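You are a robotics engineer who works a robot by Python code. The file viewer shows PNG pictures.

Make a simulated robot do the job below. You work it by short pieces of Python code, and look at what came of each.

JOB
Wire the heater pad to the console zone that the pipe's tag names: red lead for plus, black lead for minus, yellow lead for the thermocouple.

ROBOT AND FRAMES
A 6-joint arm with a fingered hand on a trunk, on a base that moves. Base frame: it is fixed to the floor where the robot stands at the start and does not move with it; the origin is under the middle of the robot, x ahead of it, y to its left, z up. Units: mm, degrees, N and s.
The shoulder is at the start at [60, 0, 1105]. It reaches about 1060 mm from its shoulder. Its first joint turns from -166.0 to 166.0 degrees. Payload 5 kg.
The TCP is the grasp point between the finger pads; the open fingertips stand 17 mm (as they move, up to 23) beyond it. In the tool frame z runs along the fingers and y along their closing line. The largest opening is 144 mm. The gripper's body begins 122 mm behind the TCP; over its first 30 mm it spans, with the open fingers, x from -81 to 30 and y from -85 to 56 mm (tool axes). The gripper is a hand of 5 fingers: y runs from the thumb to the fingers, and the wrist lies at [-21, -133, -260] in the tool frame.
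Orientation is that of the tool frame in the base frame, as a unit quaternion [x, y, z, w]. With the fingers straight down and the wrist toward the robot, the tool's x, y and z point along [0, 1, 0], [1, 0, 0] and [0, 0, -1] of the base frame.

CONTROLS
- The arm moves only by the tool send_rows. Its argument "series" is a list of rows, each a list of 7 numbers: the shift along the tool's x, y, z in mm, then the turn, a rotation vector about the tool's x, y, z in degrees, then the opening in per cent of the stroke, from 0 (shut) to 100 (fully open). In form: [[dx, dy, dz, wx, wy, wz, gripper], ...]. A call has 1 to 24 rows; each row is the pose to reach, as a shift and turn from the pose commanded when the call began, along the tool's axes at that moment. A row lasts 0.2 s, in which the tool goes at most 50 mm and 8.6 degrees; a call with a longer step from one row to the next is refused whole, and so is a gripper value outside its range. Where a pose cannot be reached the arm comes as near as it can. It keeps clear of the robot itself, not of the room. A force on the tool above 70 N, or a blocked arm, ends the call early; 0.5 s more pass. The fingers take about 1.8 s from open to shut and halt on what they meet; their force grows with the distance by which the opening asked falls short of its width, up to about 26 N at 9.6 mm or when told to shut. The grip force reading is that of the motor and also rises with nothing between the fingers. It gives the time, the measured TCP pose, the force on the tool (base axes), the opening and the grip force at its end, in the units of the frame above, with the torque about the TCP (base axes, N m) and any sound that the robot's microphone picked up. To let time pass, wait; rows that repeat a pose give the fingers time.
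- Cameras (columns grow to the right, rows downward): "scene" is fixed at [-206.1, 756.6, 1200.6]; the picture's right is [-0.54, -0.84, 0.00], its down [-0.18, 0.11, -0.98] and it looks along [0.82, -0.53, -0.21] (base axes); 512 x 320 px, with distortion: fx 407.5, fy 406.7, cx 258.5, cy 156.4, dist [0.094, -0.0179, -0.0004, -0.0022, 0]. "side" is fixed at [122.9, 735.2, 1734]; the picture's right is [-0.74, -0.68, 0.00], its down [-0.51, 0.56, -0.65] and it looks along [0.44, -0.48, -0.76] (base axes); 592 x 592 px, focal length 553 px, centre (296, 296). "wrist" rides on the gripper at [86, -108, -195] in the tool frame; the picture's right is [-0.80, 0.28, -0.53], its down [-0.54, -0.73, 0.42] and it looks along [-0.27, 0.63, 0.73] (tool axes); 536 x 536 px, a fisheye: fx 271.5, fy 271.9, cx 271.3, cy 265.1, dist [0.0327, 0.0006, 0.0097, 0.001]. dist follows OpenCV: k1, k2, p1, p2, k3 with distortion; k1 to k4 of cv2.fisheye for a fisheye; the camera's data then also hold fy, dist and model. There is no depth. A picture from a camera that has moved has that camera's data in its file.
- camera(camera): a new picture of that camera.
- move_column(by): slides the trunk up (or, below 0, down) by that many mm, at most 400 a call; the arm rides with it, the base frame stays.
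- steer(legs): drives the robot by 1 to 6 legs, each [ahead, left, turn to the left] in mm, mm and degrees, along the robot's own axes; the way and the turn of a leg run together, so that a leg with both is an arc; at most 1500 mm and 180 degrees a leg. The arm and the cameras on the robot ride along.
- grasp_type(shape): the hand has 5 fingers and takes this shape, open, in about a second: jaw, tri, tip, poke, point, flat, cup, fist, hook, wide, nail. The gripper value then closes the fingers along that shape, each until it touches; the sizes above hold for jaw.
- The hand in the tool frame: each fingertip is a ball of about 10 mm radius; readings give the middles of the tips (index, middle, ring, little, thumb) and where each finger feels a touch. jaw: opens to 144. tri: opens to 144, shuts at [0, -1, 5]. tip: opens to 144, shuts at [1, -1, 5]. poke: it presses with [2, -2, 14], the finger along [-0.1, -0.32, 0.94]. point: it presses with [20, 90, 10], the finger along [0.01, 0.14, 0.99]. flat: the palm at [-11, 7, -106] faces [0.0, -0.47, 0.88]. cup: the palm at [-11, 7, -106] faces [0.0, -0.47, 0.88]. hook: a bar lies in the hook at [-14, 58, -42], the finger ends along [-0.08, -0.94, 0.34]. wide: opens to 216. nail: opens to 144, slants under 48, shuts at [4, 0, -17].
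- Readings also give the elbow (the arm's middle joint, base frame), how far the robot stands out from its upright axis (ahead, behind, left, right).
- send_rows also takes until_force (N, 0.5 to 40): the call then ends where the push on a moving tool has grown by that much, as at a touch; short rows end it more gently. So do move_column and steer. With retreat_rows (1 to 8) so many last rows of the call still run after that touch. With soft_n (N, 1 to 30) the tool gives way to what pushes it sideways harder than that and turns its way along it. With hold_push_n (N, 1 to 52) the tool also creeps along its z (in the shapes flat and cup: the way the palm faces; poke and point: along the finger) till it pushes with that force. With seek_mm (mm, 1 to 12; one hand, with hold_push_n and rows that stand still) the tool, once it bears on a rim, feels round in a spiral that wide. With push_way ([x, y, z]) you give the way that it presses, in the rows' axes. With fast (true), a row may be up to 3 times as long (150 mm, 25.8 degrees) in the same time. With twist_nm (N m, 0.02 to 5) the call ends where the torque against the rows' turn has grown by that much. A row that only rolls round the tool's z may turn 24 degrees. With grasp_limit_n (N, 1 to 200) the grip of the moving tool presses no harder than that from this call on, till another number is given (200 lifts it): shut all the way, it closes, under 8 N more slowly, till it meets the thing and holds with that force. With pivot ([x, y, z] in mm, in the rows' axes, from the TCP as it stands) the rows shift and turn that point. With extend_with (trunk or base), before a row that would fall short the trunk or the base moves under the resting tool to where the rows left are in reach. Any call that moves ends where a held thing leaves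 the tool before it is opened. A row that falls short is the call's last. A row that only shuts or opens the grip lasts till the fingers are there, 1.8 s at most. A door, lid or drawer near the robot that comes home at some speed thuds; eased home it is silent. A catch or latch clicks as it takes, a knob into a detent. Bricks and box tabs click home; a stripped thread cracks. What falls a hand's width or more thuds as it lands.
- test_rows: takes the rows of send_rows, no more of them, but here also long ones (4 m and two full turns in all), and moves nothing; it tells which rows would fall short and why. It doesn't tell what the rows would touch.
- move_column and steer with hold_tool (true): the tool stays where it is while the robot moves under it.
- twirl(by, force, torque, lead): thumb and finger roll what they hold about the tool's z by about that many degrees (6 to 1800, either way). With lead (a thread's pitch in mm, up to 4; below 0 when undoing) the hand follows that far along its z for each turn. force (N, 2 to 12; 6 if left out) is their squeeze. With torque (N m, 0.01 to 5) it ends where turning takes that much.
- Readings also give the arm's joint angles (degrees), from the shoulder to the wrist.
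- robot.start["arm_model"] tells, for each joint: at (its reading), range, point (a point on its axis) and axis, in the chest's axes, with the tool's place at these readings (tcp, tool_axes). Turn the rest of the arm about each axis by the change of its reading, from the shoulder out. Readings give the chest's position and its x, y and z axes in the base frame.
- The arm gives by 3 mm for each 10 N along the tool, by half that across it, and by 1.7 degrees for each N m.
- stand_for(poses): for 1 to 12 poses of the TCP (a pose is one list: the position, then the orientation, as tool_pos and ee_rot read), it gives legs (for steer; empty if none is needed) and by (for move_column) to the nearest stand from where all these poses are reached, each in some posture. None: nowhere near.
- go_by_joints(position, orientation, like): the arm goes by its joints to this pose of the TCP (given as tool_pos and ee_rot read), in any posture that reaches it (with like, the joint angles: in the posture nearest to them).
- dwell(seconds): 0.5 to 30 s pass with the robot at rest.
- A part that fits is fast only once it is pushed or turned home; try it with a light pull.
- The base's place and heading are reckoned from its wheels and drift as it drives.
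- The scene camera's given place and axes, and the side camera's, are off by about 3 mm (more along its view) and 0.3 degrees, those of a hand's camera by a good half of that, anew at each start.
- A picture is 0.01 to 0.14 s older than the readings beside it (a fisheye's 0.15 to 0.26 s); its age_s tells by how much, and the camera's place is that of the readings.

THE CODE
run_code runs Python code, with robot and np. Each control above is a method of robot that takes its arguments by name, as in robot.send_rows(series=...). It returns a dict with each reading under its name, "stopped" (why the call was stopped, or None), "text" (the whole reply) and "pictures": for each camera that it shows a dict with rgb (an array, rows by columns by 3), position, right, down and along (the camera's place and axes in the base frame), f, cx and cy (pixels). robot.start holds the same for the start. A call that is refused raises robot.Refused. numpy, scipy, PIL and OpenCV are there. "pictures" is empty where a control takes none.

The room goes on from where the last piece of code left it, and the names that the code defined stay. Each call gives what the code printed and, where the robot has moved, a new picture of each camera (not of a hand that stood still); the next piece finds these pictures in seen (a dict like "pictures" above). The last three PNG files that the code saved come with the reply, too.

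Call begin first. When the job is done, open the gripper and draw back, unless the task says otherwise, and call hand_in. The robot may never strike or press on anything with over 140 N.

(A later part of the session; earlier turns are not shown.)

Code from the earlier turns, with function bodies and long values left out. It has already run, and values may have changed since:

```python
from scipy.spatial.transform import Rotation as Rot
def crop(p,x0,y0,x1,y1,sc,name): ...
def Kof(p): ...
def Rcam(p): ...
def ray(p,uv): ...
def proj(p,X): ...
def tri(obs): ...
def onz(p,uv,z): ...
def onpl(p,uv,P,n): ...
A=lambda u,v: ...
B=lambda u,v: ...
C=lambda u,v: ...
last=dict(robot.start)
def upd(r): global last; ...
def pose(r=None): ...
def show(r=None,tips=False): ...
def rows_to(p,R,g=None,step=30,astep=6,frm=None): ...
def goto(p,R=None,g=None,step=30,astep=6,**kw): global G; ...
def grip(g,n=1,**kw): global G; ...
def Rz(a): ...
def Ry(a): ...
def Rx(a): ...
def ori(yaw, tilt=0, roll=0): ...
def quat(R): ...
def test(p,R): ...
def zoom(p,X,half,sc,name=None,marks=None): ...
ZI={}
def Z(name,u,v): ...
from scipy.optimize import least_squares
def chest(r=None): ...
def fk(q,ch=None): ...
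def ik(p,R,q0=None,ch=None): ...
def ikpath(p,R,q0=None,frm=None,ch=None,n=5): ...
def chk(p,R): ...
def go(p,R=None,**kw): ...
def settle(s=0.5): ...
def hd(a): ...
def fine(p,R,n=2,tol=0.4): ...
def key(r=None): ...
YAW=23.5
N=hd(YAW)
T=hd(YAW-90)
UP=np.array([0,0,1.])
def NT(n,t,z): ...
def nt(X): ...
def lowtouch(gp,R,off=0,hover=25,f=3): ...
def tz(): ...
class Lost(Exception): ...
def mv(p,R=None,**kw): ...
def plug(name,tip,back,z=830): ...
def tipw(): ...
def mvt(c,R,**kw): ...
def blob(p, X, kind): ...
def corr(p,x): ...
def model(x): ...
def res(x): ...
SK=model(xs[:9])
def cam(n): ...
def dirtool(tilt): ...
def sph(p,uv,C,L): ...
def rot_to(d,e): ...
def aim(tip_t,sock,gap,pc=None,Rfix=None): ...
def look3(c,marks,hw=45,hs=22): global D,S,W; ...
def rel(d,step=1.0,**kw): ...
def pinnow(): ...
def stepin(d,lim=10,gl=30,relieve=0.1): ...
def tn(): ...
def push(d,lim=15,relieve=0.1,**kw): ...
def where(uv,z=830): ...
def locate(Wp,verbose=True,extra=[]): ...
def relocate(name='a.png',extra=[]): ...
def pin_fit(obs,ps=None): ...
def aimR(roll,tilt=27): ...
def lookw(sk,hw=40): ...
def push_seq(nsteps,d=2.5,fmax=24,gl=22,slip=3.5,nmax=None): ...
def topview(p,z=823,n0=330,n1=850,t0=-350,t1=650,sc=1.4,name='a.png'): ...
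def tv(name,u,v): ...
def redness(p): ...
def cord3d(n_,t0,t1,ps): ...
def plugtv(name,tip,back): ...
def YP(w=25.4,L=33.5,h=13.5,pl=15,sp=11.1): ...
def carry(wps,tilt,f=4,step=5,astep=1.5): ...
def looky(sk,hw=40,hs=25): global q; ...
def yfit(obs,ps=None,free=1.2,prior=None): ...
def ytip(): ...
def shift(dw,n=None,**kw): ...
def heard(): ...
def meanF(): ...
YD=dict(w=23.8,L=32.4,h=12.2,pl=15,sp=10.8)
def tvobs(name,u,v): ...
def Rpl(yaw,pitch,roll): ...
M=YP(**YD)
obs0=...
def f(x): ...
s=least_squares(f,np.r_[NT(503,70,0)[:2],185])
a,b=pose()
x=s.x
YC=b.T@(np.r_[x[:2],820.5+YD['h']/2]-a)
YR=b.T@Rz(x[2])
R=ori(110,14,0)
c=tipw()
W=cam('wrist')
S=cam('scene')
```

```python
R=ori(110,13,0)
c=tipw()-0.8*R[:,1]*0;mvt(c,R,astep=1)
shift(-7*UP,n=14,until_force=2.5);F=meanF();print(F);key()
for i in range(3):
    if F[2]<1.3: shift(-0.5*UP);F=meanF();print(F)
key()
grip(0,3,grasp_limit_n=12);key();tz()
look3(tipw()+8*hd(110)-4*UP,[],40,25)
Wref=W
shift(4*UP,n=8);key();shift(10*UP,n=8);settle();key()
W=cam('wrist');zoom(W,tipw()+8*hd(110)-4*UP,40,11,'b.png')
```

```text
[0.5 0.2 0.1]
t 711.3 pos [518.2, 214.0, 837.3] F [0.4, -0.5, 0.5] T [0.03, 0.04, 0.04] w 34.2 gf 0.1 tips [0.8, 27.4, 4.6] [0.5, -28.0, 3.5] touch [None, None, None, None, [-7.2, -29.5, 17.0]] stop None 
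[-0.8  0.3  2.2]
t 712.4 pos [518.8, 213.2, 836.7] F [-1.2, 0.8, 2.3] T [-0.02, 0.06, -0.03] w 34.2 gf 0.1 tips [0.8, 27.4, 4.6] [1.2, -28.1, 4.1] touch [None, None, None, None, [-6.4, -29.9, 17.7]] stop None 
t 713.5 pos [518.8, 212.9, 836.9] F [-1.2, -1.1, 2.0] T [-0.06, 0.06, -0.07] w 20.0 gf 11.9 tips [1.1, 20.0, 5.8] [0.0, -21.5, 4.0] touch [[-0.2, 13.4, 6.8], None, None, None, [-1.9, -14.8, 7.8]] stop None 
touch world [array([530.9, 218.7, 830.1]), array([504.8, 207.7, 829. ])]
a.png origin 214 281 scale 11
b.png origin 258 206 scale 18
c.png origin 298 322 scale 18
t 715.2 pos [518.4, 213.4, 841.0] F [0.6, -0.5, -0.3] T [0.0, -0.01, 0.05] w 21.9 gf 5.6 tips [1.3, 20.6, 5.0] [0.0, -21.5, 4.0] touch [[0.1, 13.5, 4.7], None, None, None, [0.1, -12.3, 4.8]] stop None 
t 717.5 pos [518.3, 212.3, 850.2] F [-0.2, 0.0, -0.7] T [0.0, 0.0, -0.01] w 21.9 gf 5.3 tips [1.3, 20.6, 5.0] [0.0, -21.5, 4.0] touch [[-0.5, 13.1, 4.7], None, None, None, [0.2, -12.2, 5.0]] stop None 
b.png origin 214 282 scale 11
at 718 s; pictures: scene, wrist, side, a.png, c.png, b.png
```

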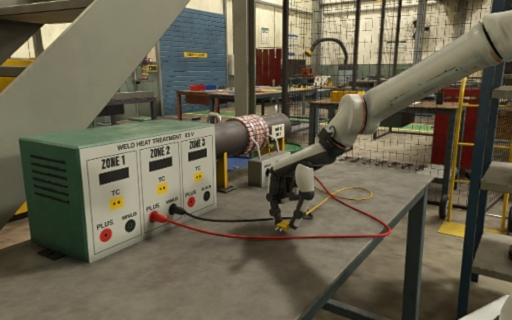

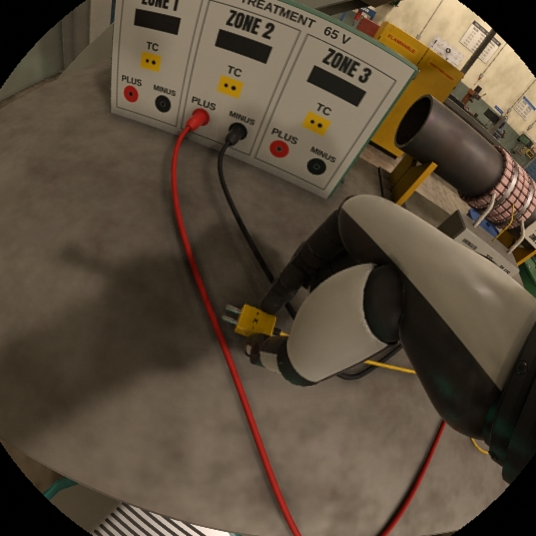

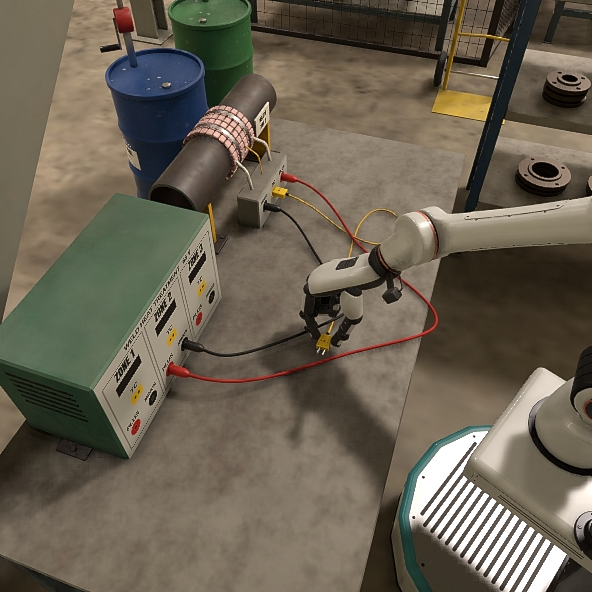

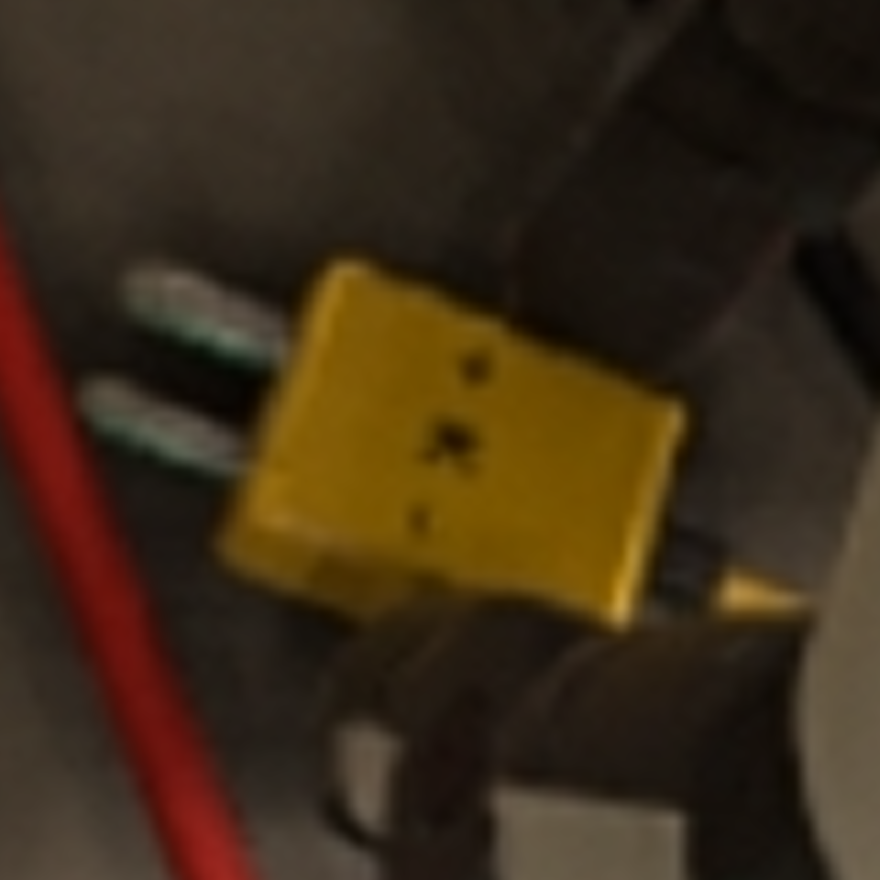

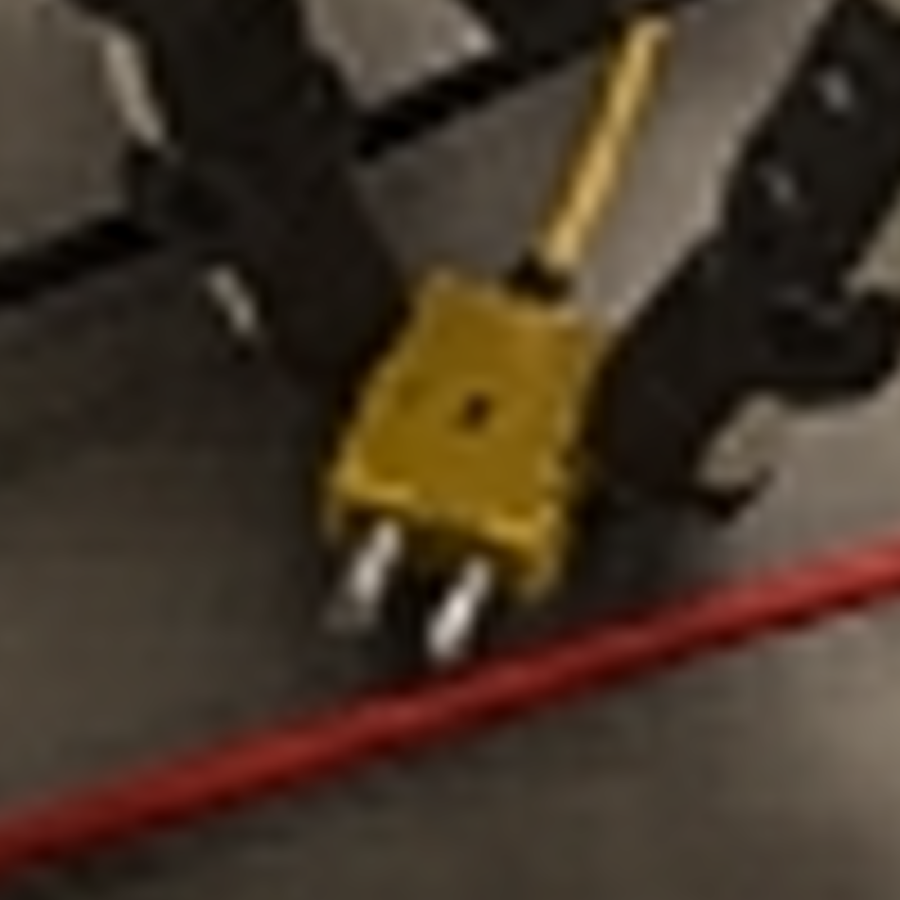

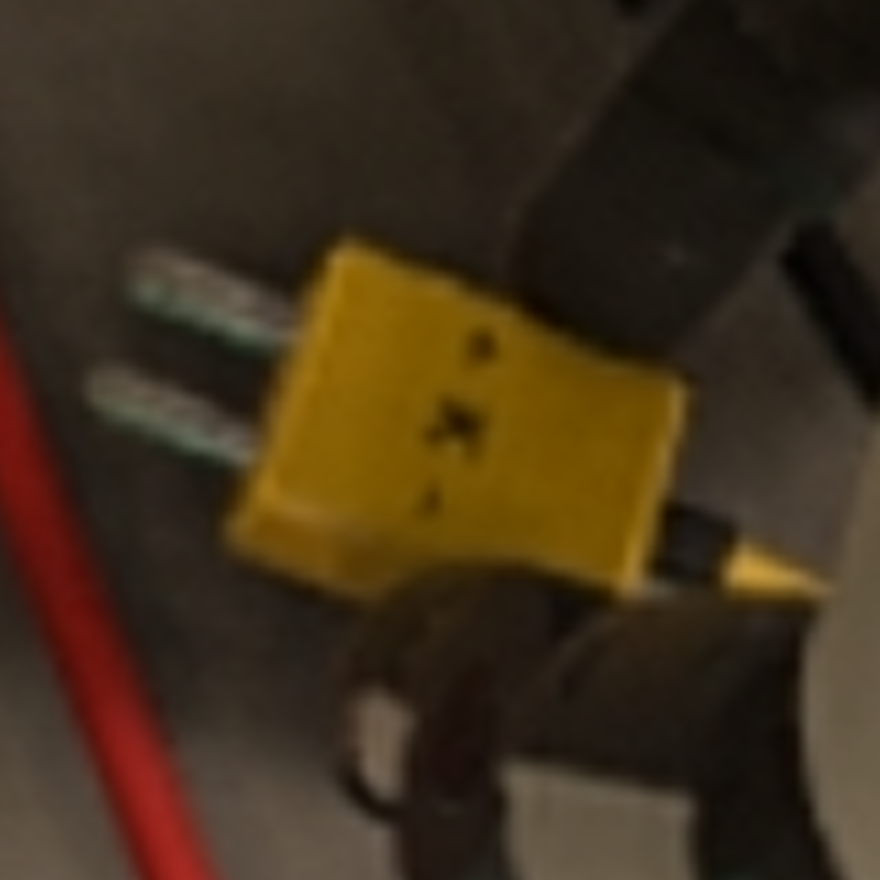

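```python
for gl in (18,24,28):
    grip(0,3,grasp_limit_n=gl);key()
    if last['grasp_force']>11: break
W=cam('wrist');zoom(W,tipw()+8*hd(110)-4*UP,40,11,'b.png')
```

```text
t 718.3 pos [518.2, 212.2, 850.1] F [-0.8, 0.1, -0.5] T [0.02, -0.01, 0.01] w 20.7 gf 8.5 tips [0.6, 21.0, 6.1] [0.0, -21.5, 4.0] touch [[-0.2, 12.4, 5.4], None, None, None, [0.0, -12.1, 5.8]] stop None 
t 718.9 pos [517.9, 212.8, 850.5] F [0.0, -0.2, -0.4] T [0.02, 0.02, 0.02] w 20.8 gf 10.9 tips [1.5, 19.8, 6.0] [0.4, -20.7, 4.3] touch [[-0.4, 12.9, 6.1], None, None, None, [-0.1, -12.3, 5.1]] stop None 
t 719.6 pos [517.9, 212.8, 850.4] F [-0.1, 0.3, 0.3] T [-0.04, -0.02, 0.04] w 18.7 gf 11.2 tips [-0.1, 19.5, 6.8] [0.4, -20.7, 4.3] touch [[0.2, 13.0, 6.4], None, None, None, [-0.3, -12.0, 5.2]] stop None 
b.png origin 214 282 scale 11
at 720 s; pictures: scene, wrist, side, b.png
```

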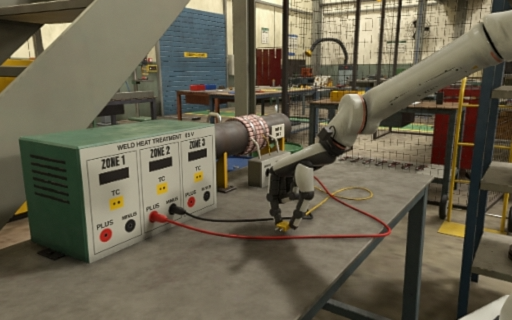

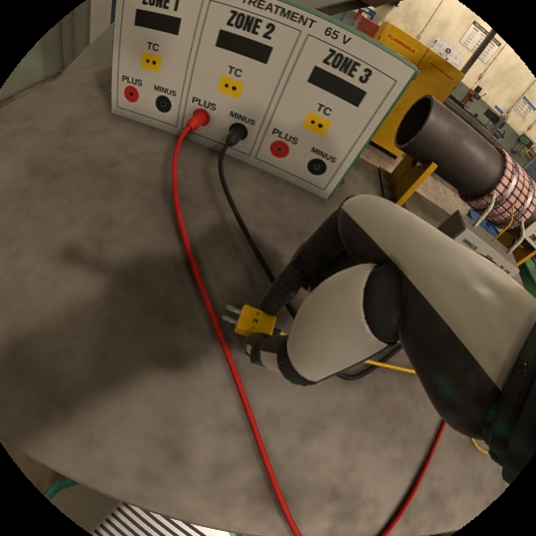

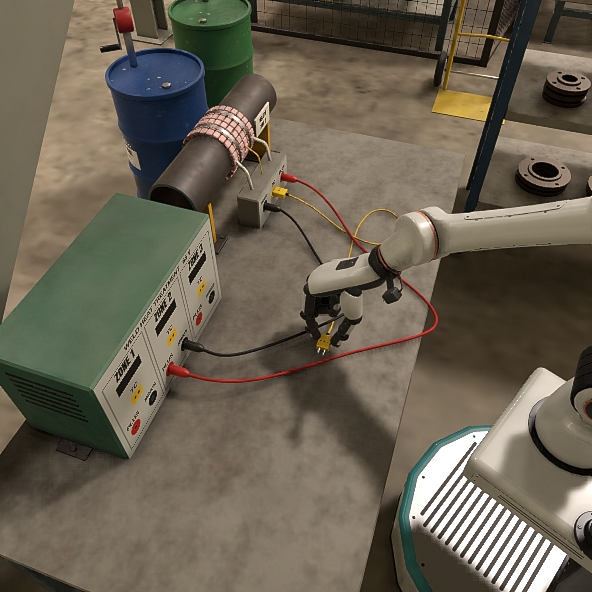

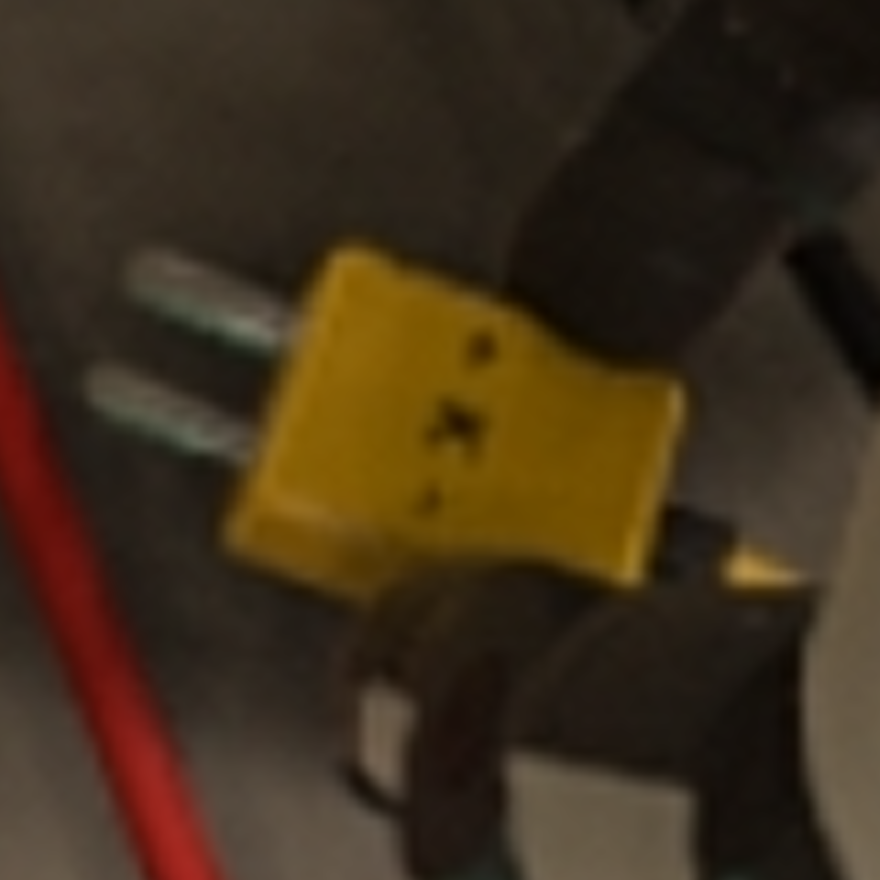

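```python
obs0=[('a.png','tfr',338,255),('a.png','tfl',250,508),('a.png','tbr',690,403),('a.png','bfl',213,553),('a.png','pr',120,283),('a.png','pl',78,395)]
def f(x):
    o=[];Rp=Rz(x[2]);c=np.r_[x[:2],820.5+YD['h']/2]
    for nme,k,u,v in obs0:
        p,uv=Z(nme,u,v);o+=list(proj(p,c+Rp@np.array(M[k]))-uv)
    return np.array(o)
s=least_squares(f,np.r_[NT(560,-12,0)[:2],110]);print(nt(np.r_[s.x[:2],0]),s.x[2:],np.round(s.fun,1))
a,b=Wref['pose'];x=s.x
YC=b.T@(np.r_[x[:2],820.5+YD['h']/2]-a);YR=b.T@Rz(x[2]);print(YC,np.round(YR,3).tolist())
carry([(110,(560,5,866)),(88,(595,-35,876)),(65,(640,-80,890))],13,step=4,astep=1.2,f=3.5)
look3(tipw()+8*hd(65)-4*UP,[],40,25)
```

```text
[559.3 -12.    0. ] [113.] [-0.3 -0.1 -0.4  0.2  0.7 -0.3 -0.2  0.6  0.2 -0.3  0.  -0.1]
[20.6 -2.8 15.3] [[0.974, -0.057, 0.221], [-0.057, -0.998, -0.01], [0.222, -0.003, -0.975]]
pinch nt [559.9   5.7 866.7] F [ 0.6 -0.4 -0.1] Tq [-22.   1.  50.] gf 11.5 w 18.7 [-0.1, 19.5, 6.8] [0.4, -20.7, 4.3] [] None
  touch [[-0.1, 13.0, 6.1], None, None, None, [0.2, -11.7, 4.1]]
pinch nt [595.3 -36.3 877.3] F [ 0.2  1.2 -1.8] Tq [ 25. -33.  30.] gf 11.6 w 18.6 [-0.1, 19.5, 6.8] [-1.1, -20.1, 4.2] [] None
  touch [[-0.1, 12.9, 5.9], None, None, None, [-0.5, -11.5, 5.4]]
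pinch nt [639.5 -80.9 888.3] F [ 0.2  0.2 -1.2] Tq [-4.  9. 40.] gf 11.3 w 19.6 [0.7, 19.8, 6.1] [0.7, -19.9, 4.2] [] None
  touch [[-0.3, 12.7, 5.2], None, None, None, [0.2, -12.1, 5.3]]
a.png origin 212 281 scale 11
b.png origin 206 187 scale 18
c.png origin 241 328 scale 18
at 730 s; pictures: scene, wrist, side, a.png, b.png, c.png
```

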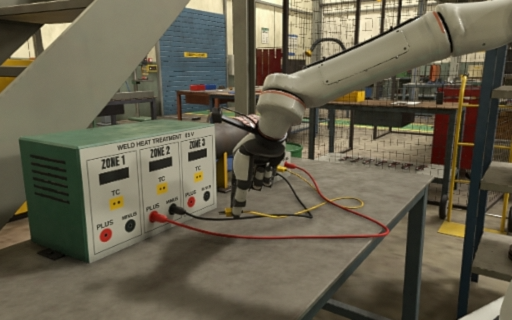

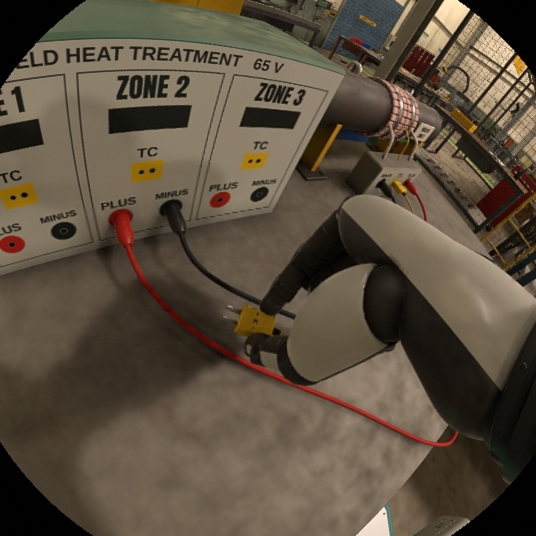

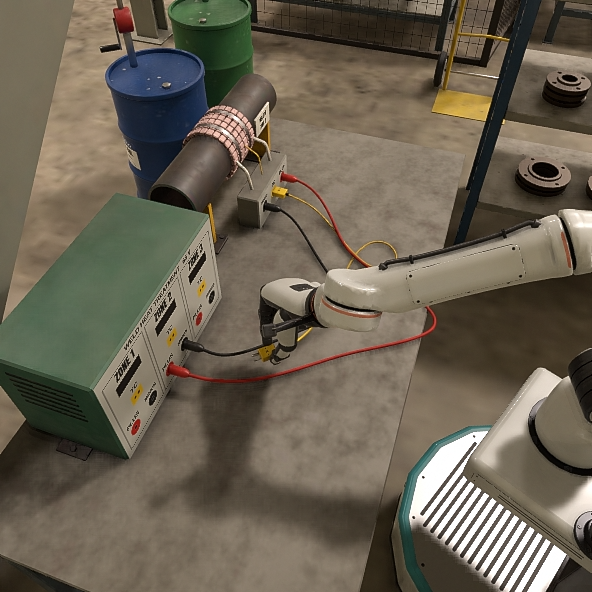

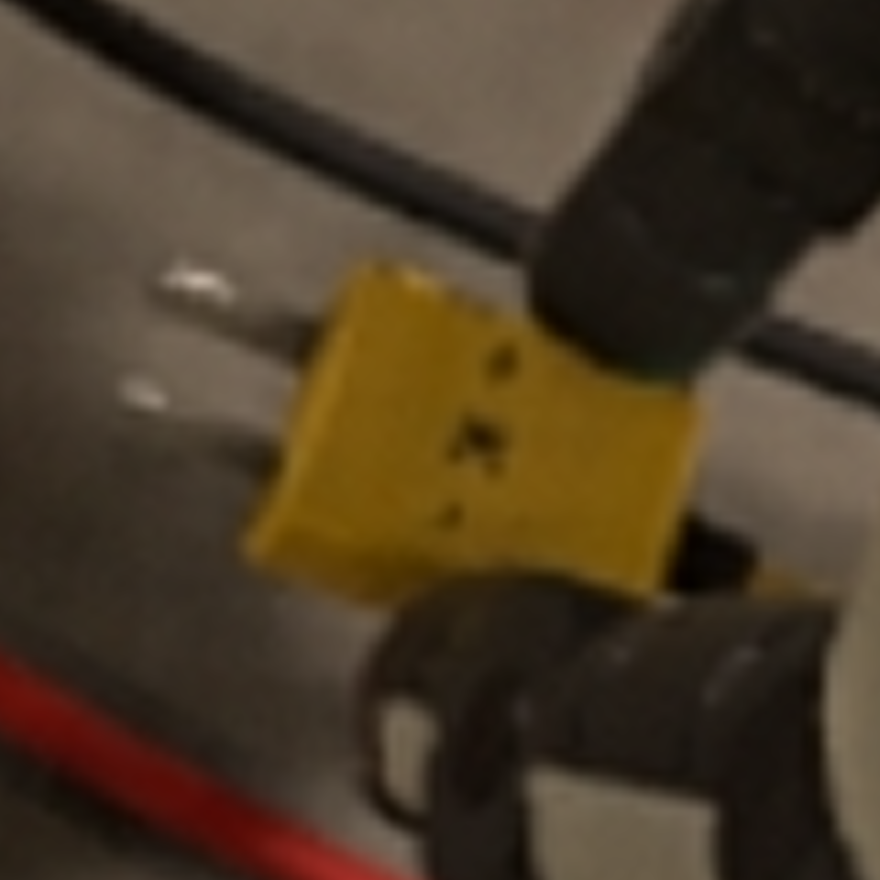

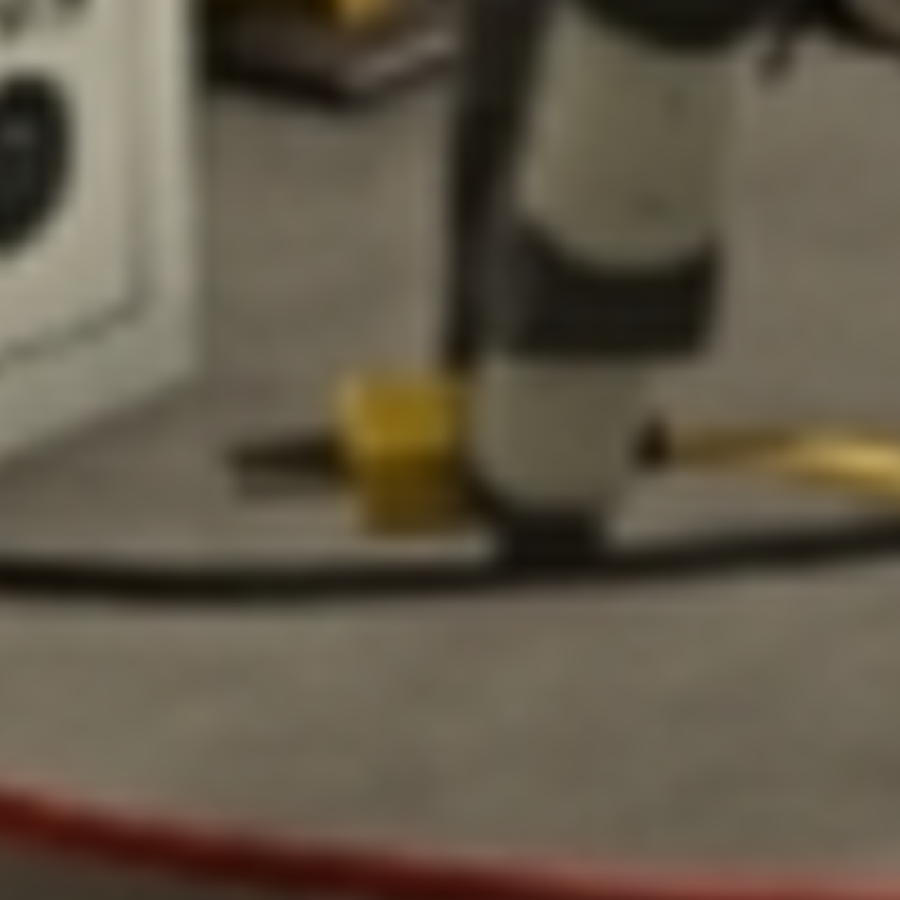

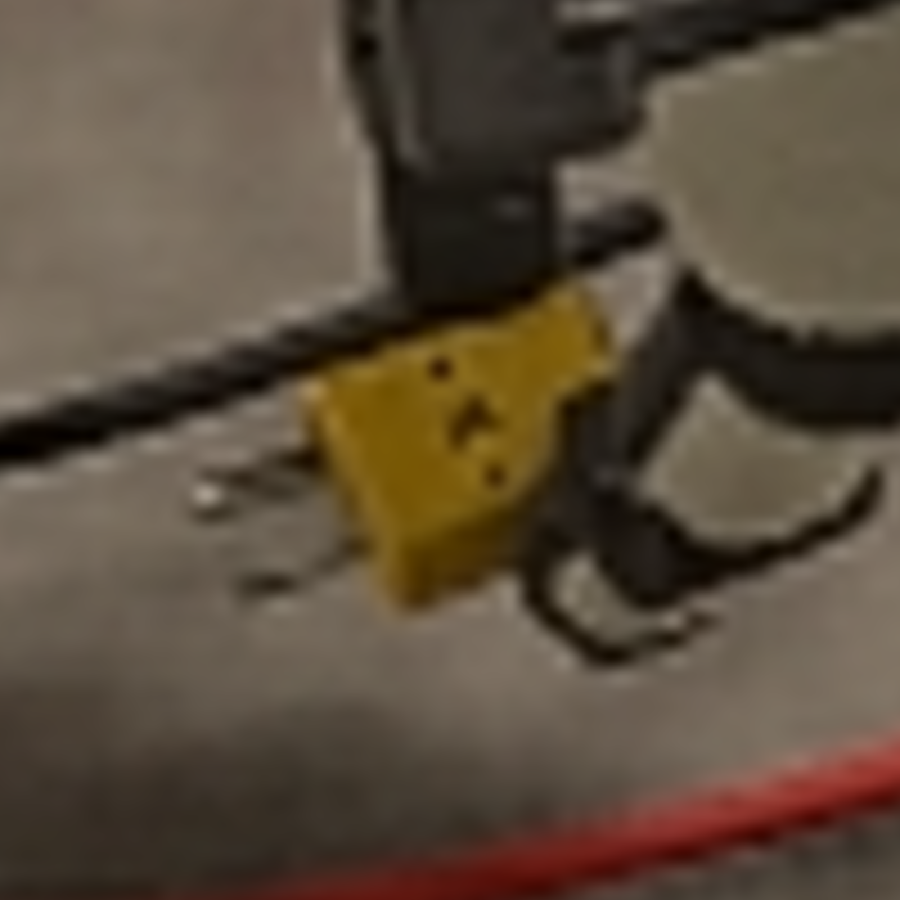

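```python
carry([(42,(690,-122,912)),(22,(735,-134,930))],13,step=4,astep=1.2,f=3.5)
sk=SK['z2t']
R=ori(YAW-3,13,0);p=sk-35*N-R@YC
mv(p,R,step=3,until_force=3);fine(p,R);settle()
looky(sk);tn();print(nt(meanF()))
q=relocate('a.png')
```

```text
pinch nt [ 691.6 -119.9  911.9] F [0.4 0.4 0.2] Tq [ 15. -59.  10.] gf 11.2 w 20.0 [1.0, 20.2, 4.9] [0.2, -20.8, 4.4] [] None
  touch [[0.3, 13.6, 6.3], None, None, None, [-0.3, -11.6, 6.0]]
pinch nt [ 734.1 -135.   931.2] F [-0.2  0.5  0.4] Tq [29. 34. 20.] gf 12.1 w 19.5 [1.0, 20.2, 4.9] [1.1, -19.1, 3.7] [] None
  touch [[-0.4, 13.1, 6.2], None, None, None, [0.2, -11.6, 7.3]]
a.png origin 192 274 scale 11
b.png origin 146 165 scale 18
c.png origin 161 316 scale 18
pinch nt [ 752.1 -133.   929. ] F [0.7 0.3 0.3] Tq [ 14.  17. -10.] gf 11.6 w 18.8 [1.0, 20.2, 4.9] [-1.7, -19.8, 4.1] [] None
[0.4 0.6 0. ]
used [] res [] hand offset nt [-0.8 -3.4  1. ]
at 743 s; pictures: scene, wrist, side, a.png, b.png, c.png
```

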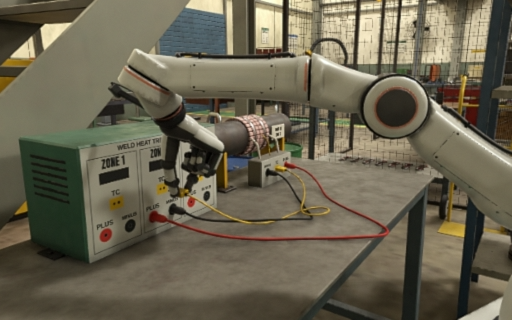

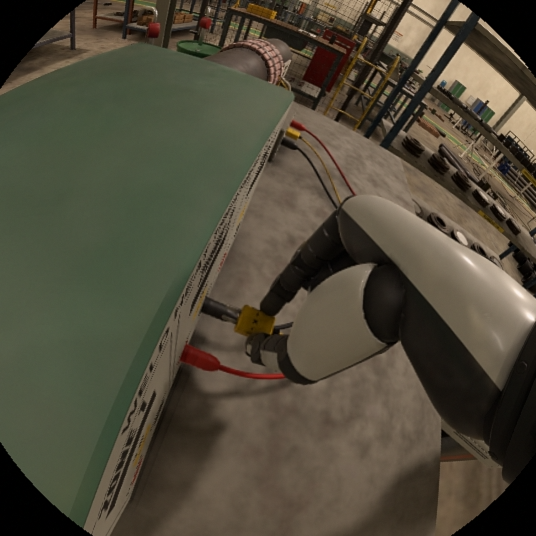

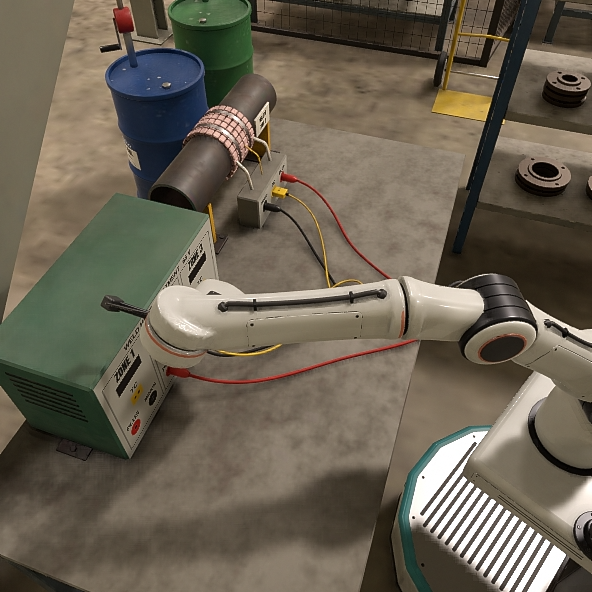

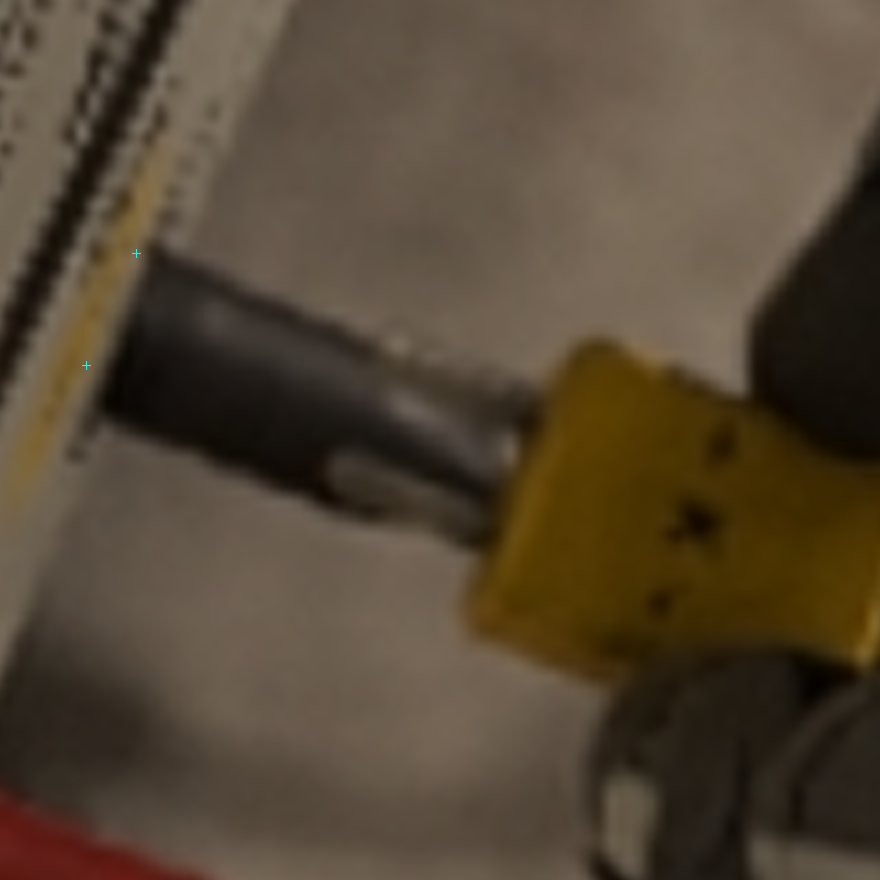

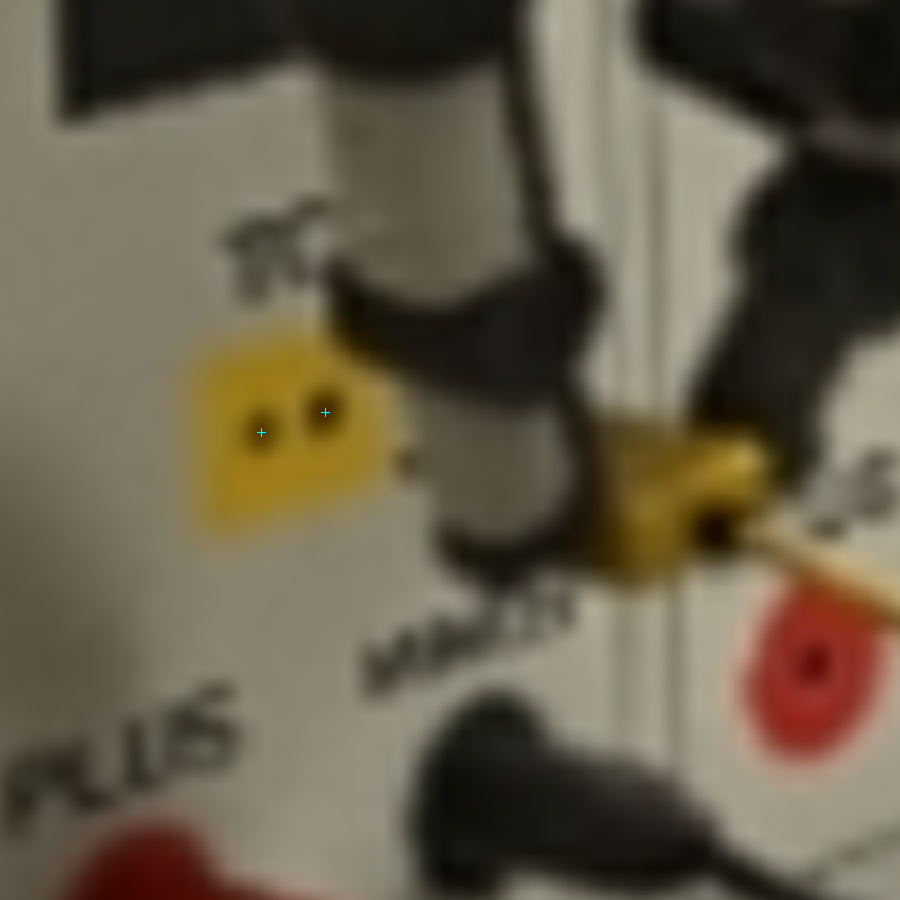

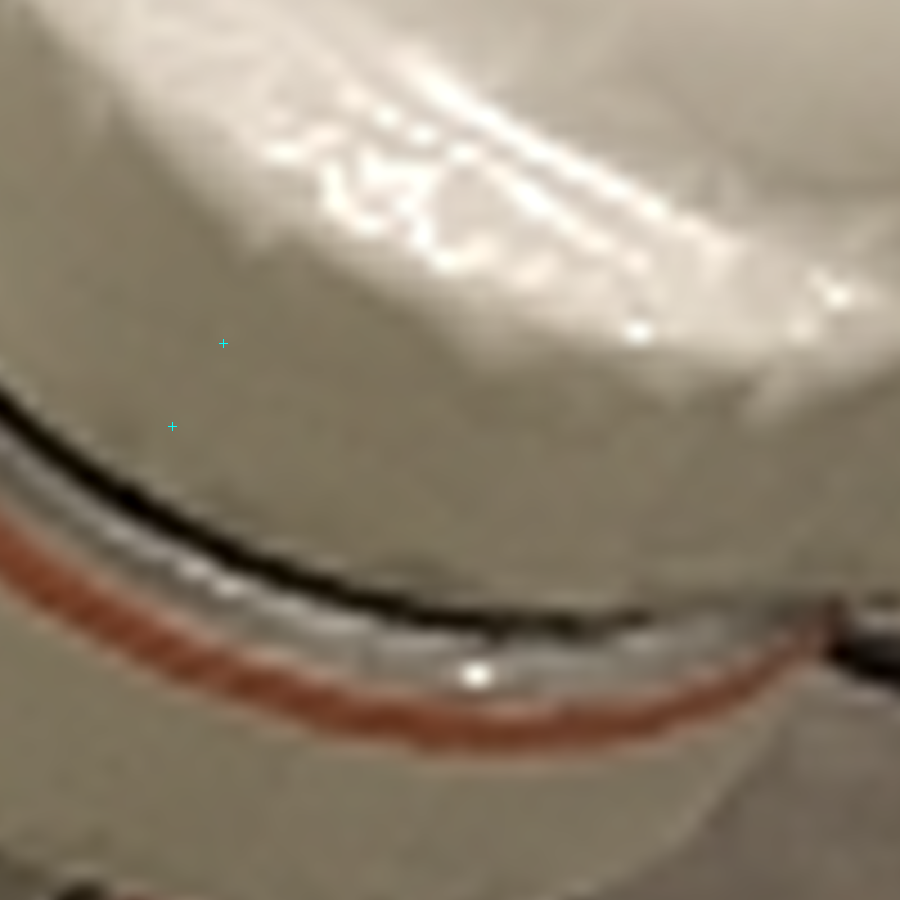

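```python
def onn(p,uv,n=808.7):
    o,d=ray(p,uv);return o+d*(n-o@N)/(d@N)
for uv in [(190,363),(205,547),(402,478),(262,431),(324,411)]:
    print(nt(onn(*Z('b.png',*uv))))
a,b=pose();M=YP(**YD);M['sr']=(-YD['L']-7.5,0,0);M['bbr']=(-YD['L'],-YD['w']/2,-YD['h']/2)
pts=[a+b@(YC+YR@np.array(M[k],float)) for k in M]
pl=[sk+i*17*T+j*11*UP for i in (-1,1) for j in (-1,1)]
zoom(W,sk-25*N,45,11,'a.png',pts+pl+[sk+5.5*T,sk-5.5*T]+[SK[k]-s_*N for k in ('z2m','z2p') for s_ in (5,15,25,35)])
zoom(S,sk-30*N,20,24,'b.png',pts+pl)
print(nt(pts[7]),nt(pts[8]))
```

```text
[ 808.7 -151.   937. ]
[ 808.7 -150.1  912.3]
[ 808.7 -116.2  912.7]
[ 808.7 -139.7  925.2]
[ 808.7 -129.1  925.2]
a.png origin 183 267 scale 11
b.png origin 151 170 scale 24
[ 789.2 -128.4  924.1] [ 789.2 -139.2  924. ]
at 743 s; pictures: a.png, b.png
```

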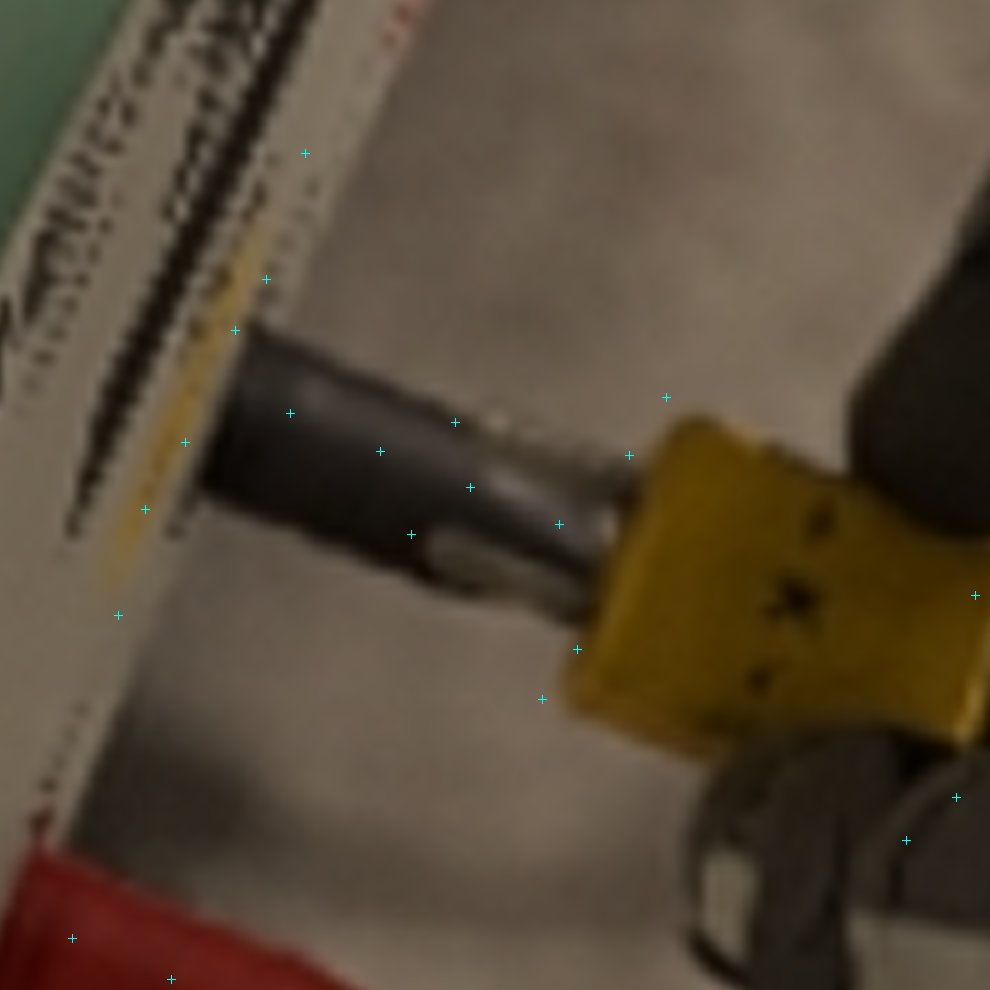

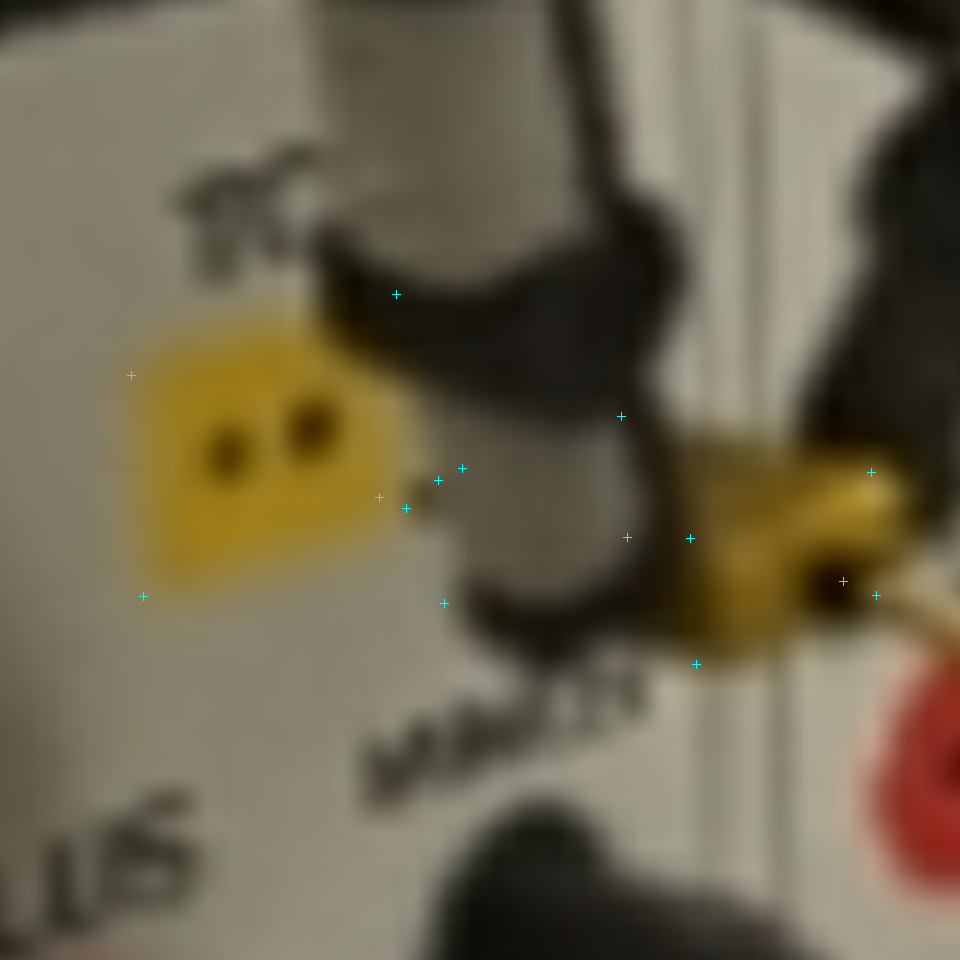

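```python
M=YP(**YD);M['sr']=(-YD['L']-7.5,0,0);M['bbr']=(-YD['L'],-YD['w']/2,-YD['h']/2);M['kc']=(-12.3,0,YD['h']/2)
# where K sits on the plug, from the on-table picture
pK=onz(Wref,(214+(452-5)/11,281+(443-5)/11),820.5+YD['h']);a,b=Wref['pose'];print('K on plug',YR.T@(b.T@(pK-a)-YC));M['kc']=tuple(YR.T@(b.T@(pK-a)-YC))
Rrel=Rcam(Wref).T@(Wref['pose'][1]@YR);prel=Rcam(Wref).T@(Wref['pose'][0]+Wref['pose'][1]@YC-Wref['position'])
grel=Rcam(Wref).T@(Wref['pose'][1]@YC*0+Wref['pose'][0]+Wref['pose'][1]@(YC+YR@np.array([-21,0,4.]))-Wref['position'])
def jfit(plug_obs,pt_obs,line_obs):
    Wp=ZI['a.png'][0]
    def unpack(x):
        q=corr(Wp,x[:6]);Rc=Rcam(q)
        Rp=Rc@Rrel@Rot.from_rotvec(x[9:12],degrees=True).as_matrix()
        g=q['position']+Rc@(grel+x[6:9]);return q,g-Rp@np.array([-21,0,4.]),Rp
    def f(x):
        q,c,Rp=unpack(x);o=[]
        for nme,k,u,v,sg in plug_obs:
            p,uv=Z(nme,u,v);o+=list((proj(q if nme=='a.png' else p,c+Rp@np.array(M[k],float))-uv)/sg)
        for X,u,v,sg in pt_obs:
            o+=list((proj(q,X)-Z('a.png',u,v)[1])/sg)
        for X,u,v,sg in line_obs:
            p1=proj(q,X);p2=proj(q,X-30*N);d=(p2-p1)/np.linalg.norm(p2-p1);e=np.array(Z('a.png',u,v)[1])-p1
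            o.append((d[0]*e[1]-d[1]*e[0])/sg)
        return np.r_[o,x[:3]/2,x[3:6]/0.25,x[6:9]/1.0,x[9:12]/np.array([3,6,3])]
    s=least_squares(f,np.zeros(12));q,c,Rp=unpack(s.x);d=Rp[:,0]
    print('res',np.round(s.fun[:-12],1));print('x',np.round(s.x,1))
    print('tips nt',nt(c+15*d),'socket',nt(sk),'yaw',np.degrees(np.arctan2(d[1],d[0])).round(1),'pitch',np.degrees(np.arcsin(d[2])).round(1),'roll(left up)',np.degrees(np.arcsin(Rp[2,1])).round(1))
    return q,c,Rp
q,c,Rp=jfit([('a.png','tfr',692,412,.5),('a.png','tfl',602,660,.7),('a.png','bfl',560,703,.5),('a.png','pr',474,418,.8),('a.png','pl',422,545,.5),('a.png','kc',795,600,.3),('a.png','tbl',972,752,.7),
   ('b.png','pl',405,495,.3),('b.png','tbr',905,468,.5),('b.png','bbl',730,675,.5),('b.png','sr',868,600,.5)],
   [(sk,185,405,.6)],[(SK['z2m'],229,407.5,.4),(SK['z2m'],437,497,.4)])
pts=[c+Rp@np.array(M[k],float) for k in M]
zoom(q,sk-25*N,45,11,'a.png',pts+pl+[sk+5.5*T,sk-5.5*T]+[SK[k]-s_*N for k in ('z2m','z2p') for s_ in (5,15,25,35)])
zoom(S,sk-30*N,20,24,'b.png',pts+pl)
```

```text
K on plug [-13.8  -0.    6.1]
res [-2.2 -1.5 -0.8 -0.2 -0.4  1.1 -0.7  1.5  0.8 -0.2  1.  -2.6  0.5  6.7  0.4 -0.1 -0.1  0.7 -0.  -0.7  0.8 -1.2  0.7 -0.5 -0.3  0.5]
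x [ 0.7 -0.5  2.4  0.1  0.1  0.1  0.3 -0.1  1.7  0.6 -1.1  0.7]
tips nt [ 787.  -132.2  924.3] socket [ 808.7 -134.4  925. ] yaw 24.1 pitch 1.5 roll(left up) -0.5
a.png origin 181 269 scale 11
b.png origin 151 170 scale 24
at 743 s; pictures: a.png, b.png
```

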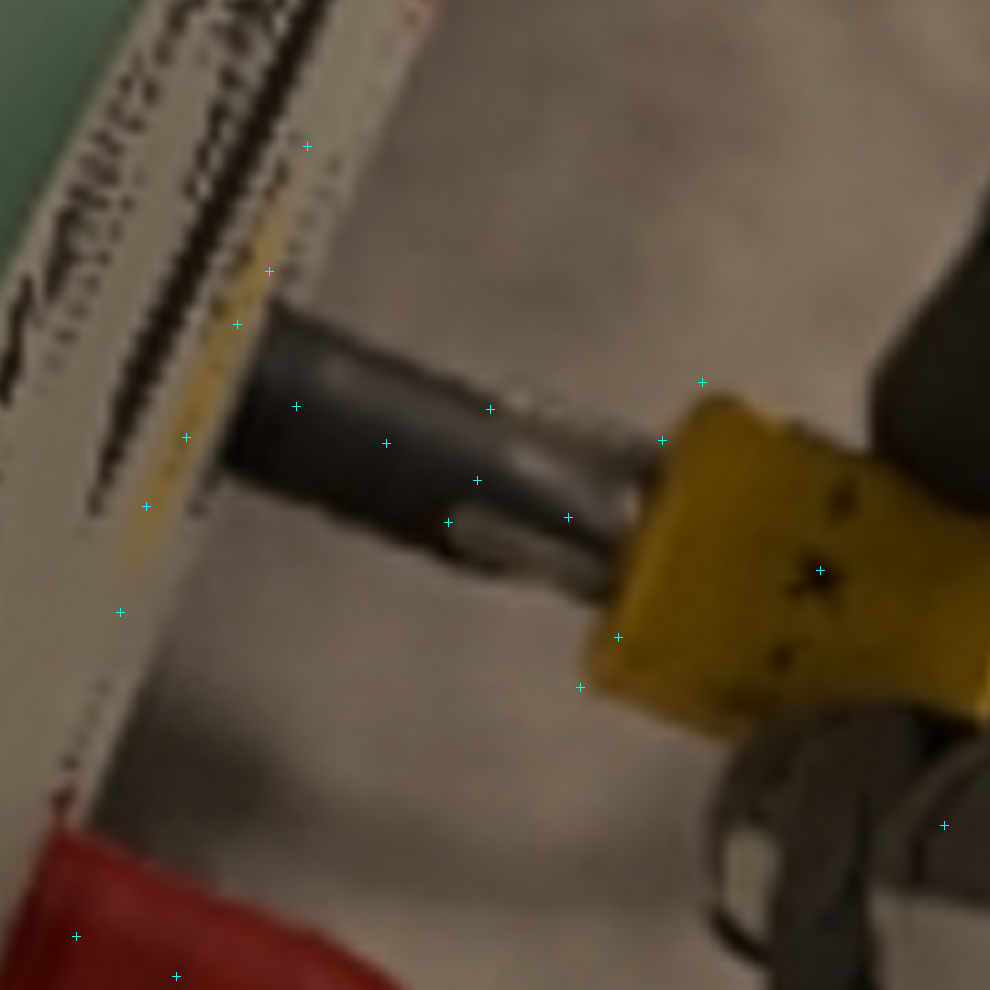

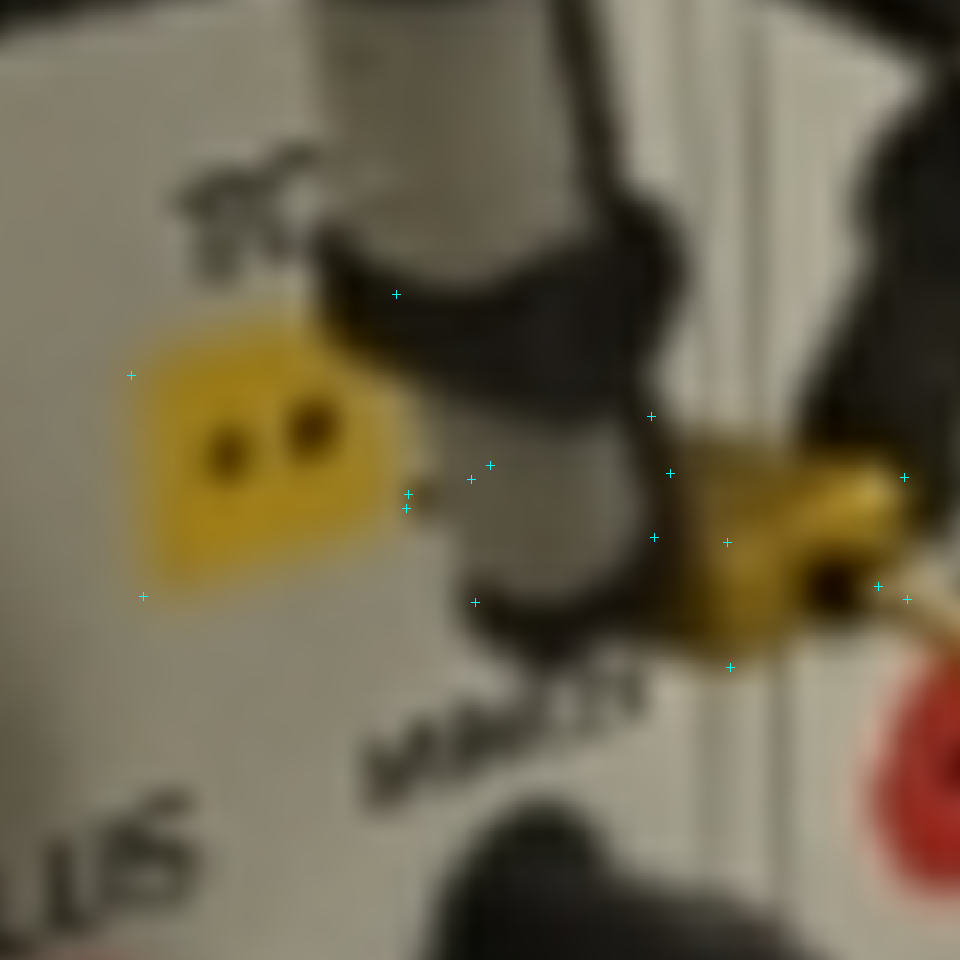

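```python
tip_=c+15*Rp[:,0]
e=sk-7*N-tip_;print(nt(e))
shift(e,n=16,until_force=3);print(last['stopped'],nt(meanF()))
W=cam('wrist');S=cam('scene')
pts2=[X+e for X in pts]
zoom(W,sk-15*N,40,12,'a.png',[])
zoom(S,sk-20*N,20,24,'b.png',pts2)
```

```text
[14.7 -2.2  0.7]
stopped in row 16: the held thing left the tool; the commanded pose is now the measured one [-0.1 -0.1 -0.1]
a.png origin 192 274 scale 12
b.png origin 148 169 scale 24
at 748 s; pictures: scene, wrist, side, a.png, b.png
```

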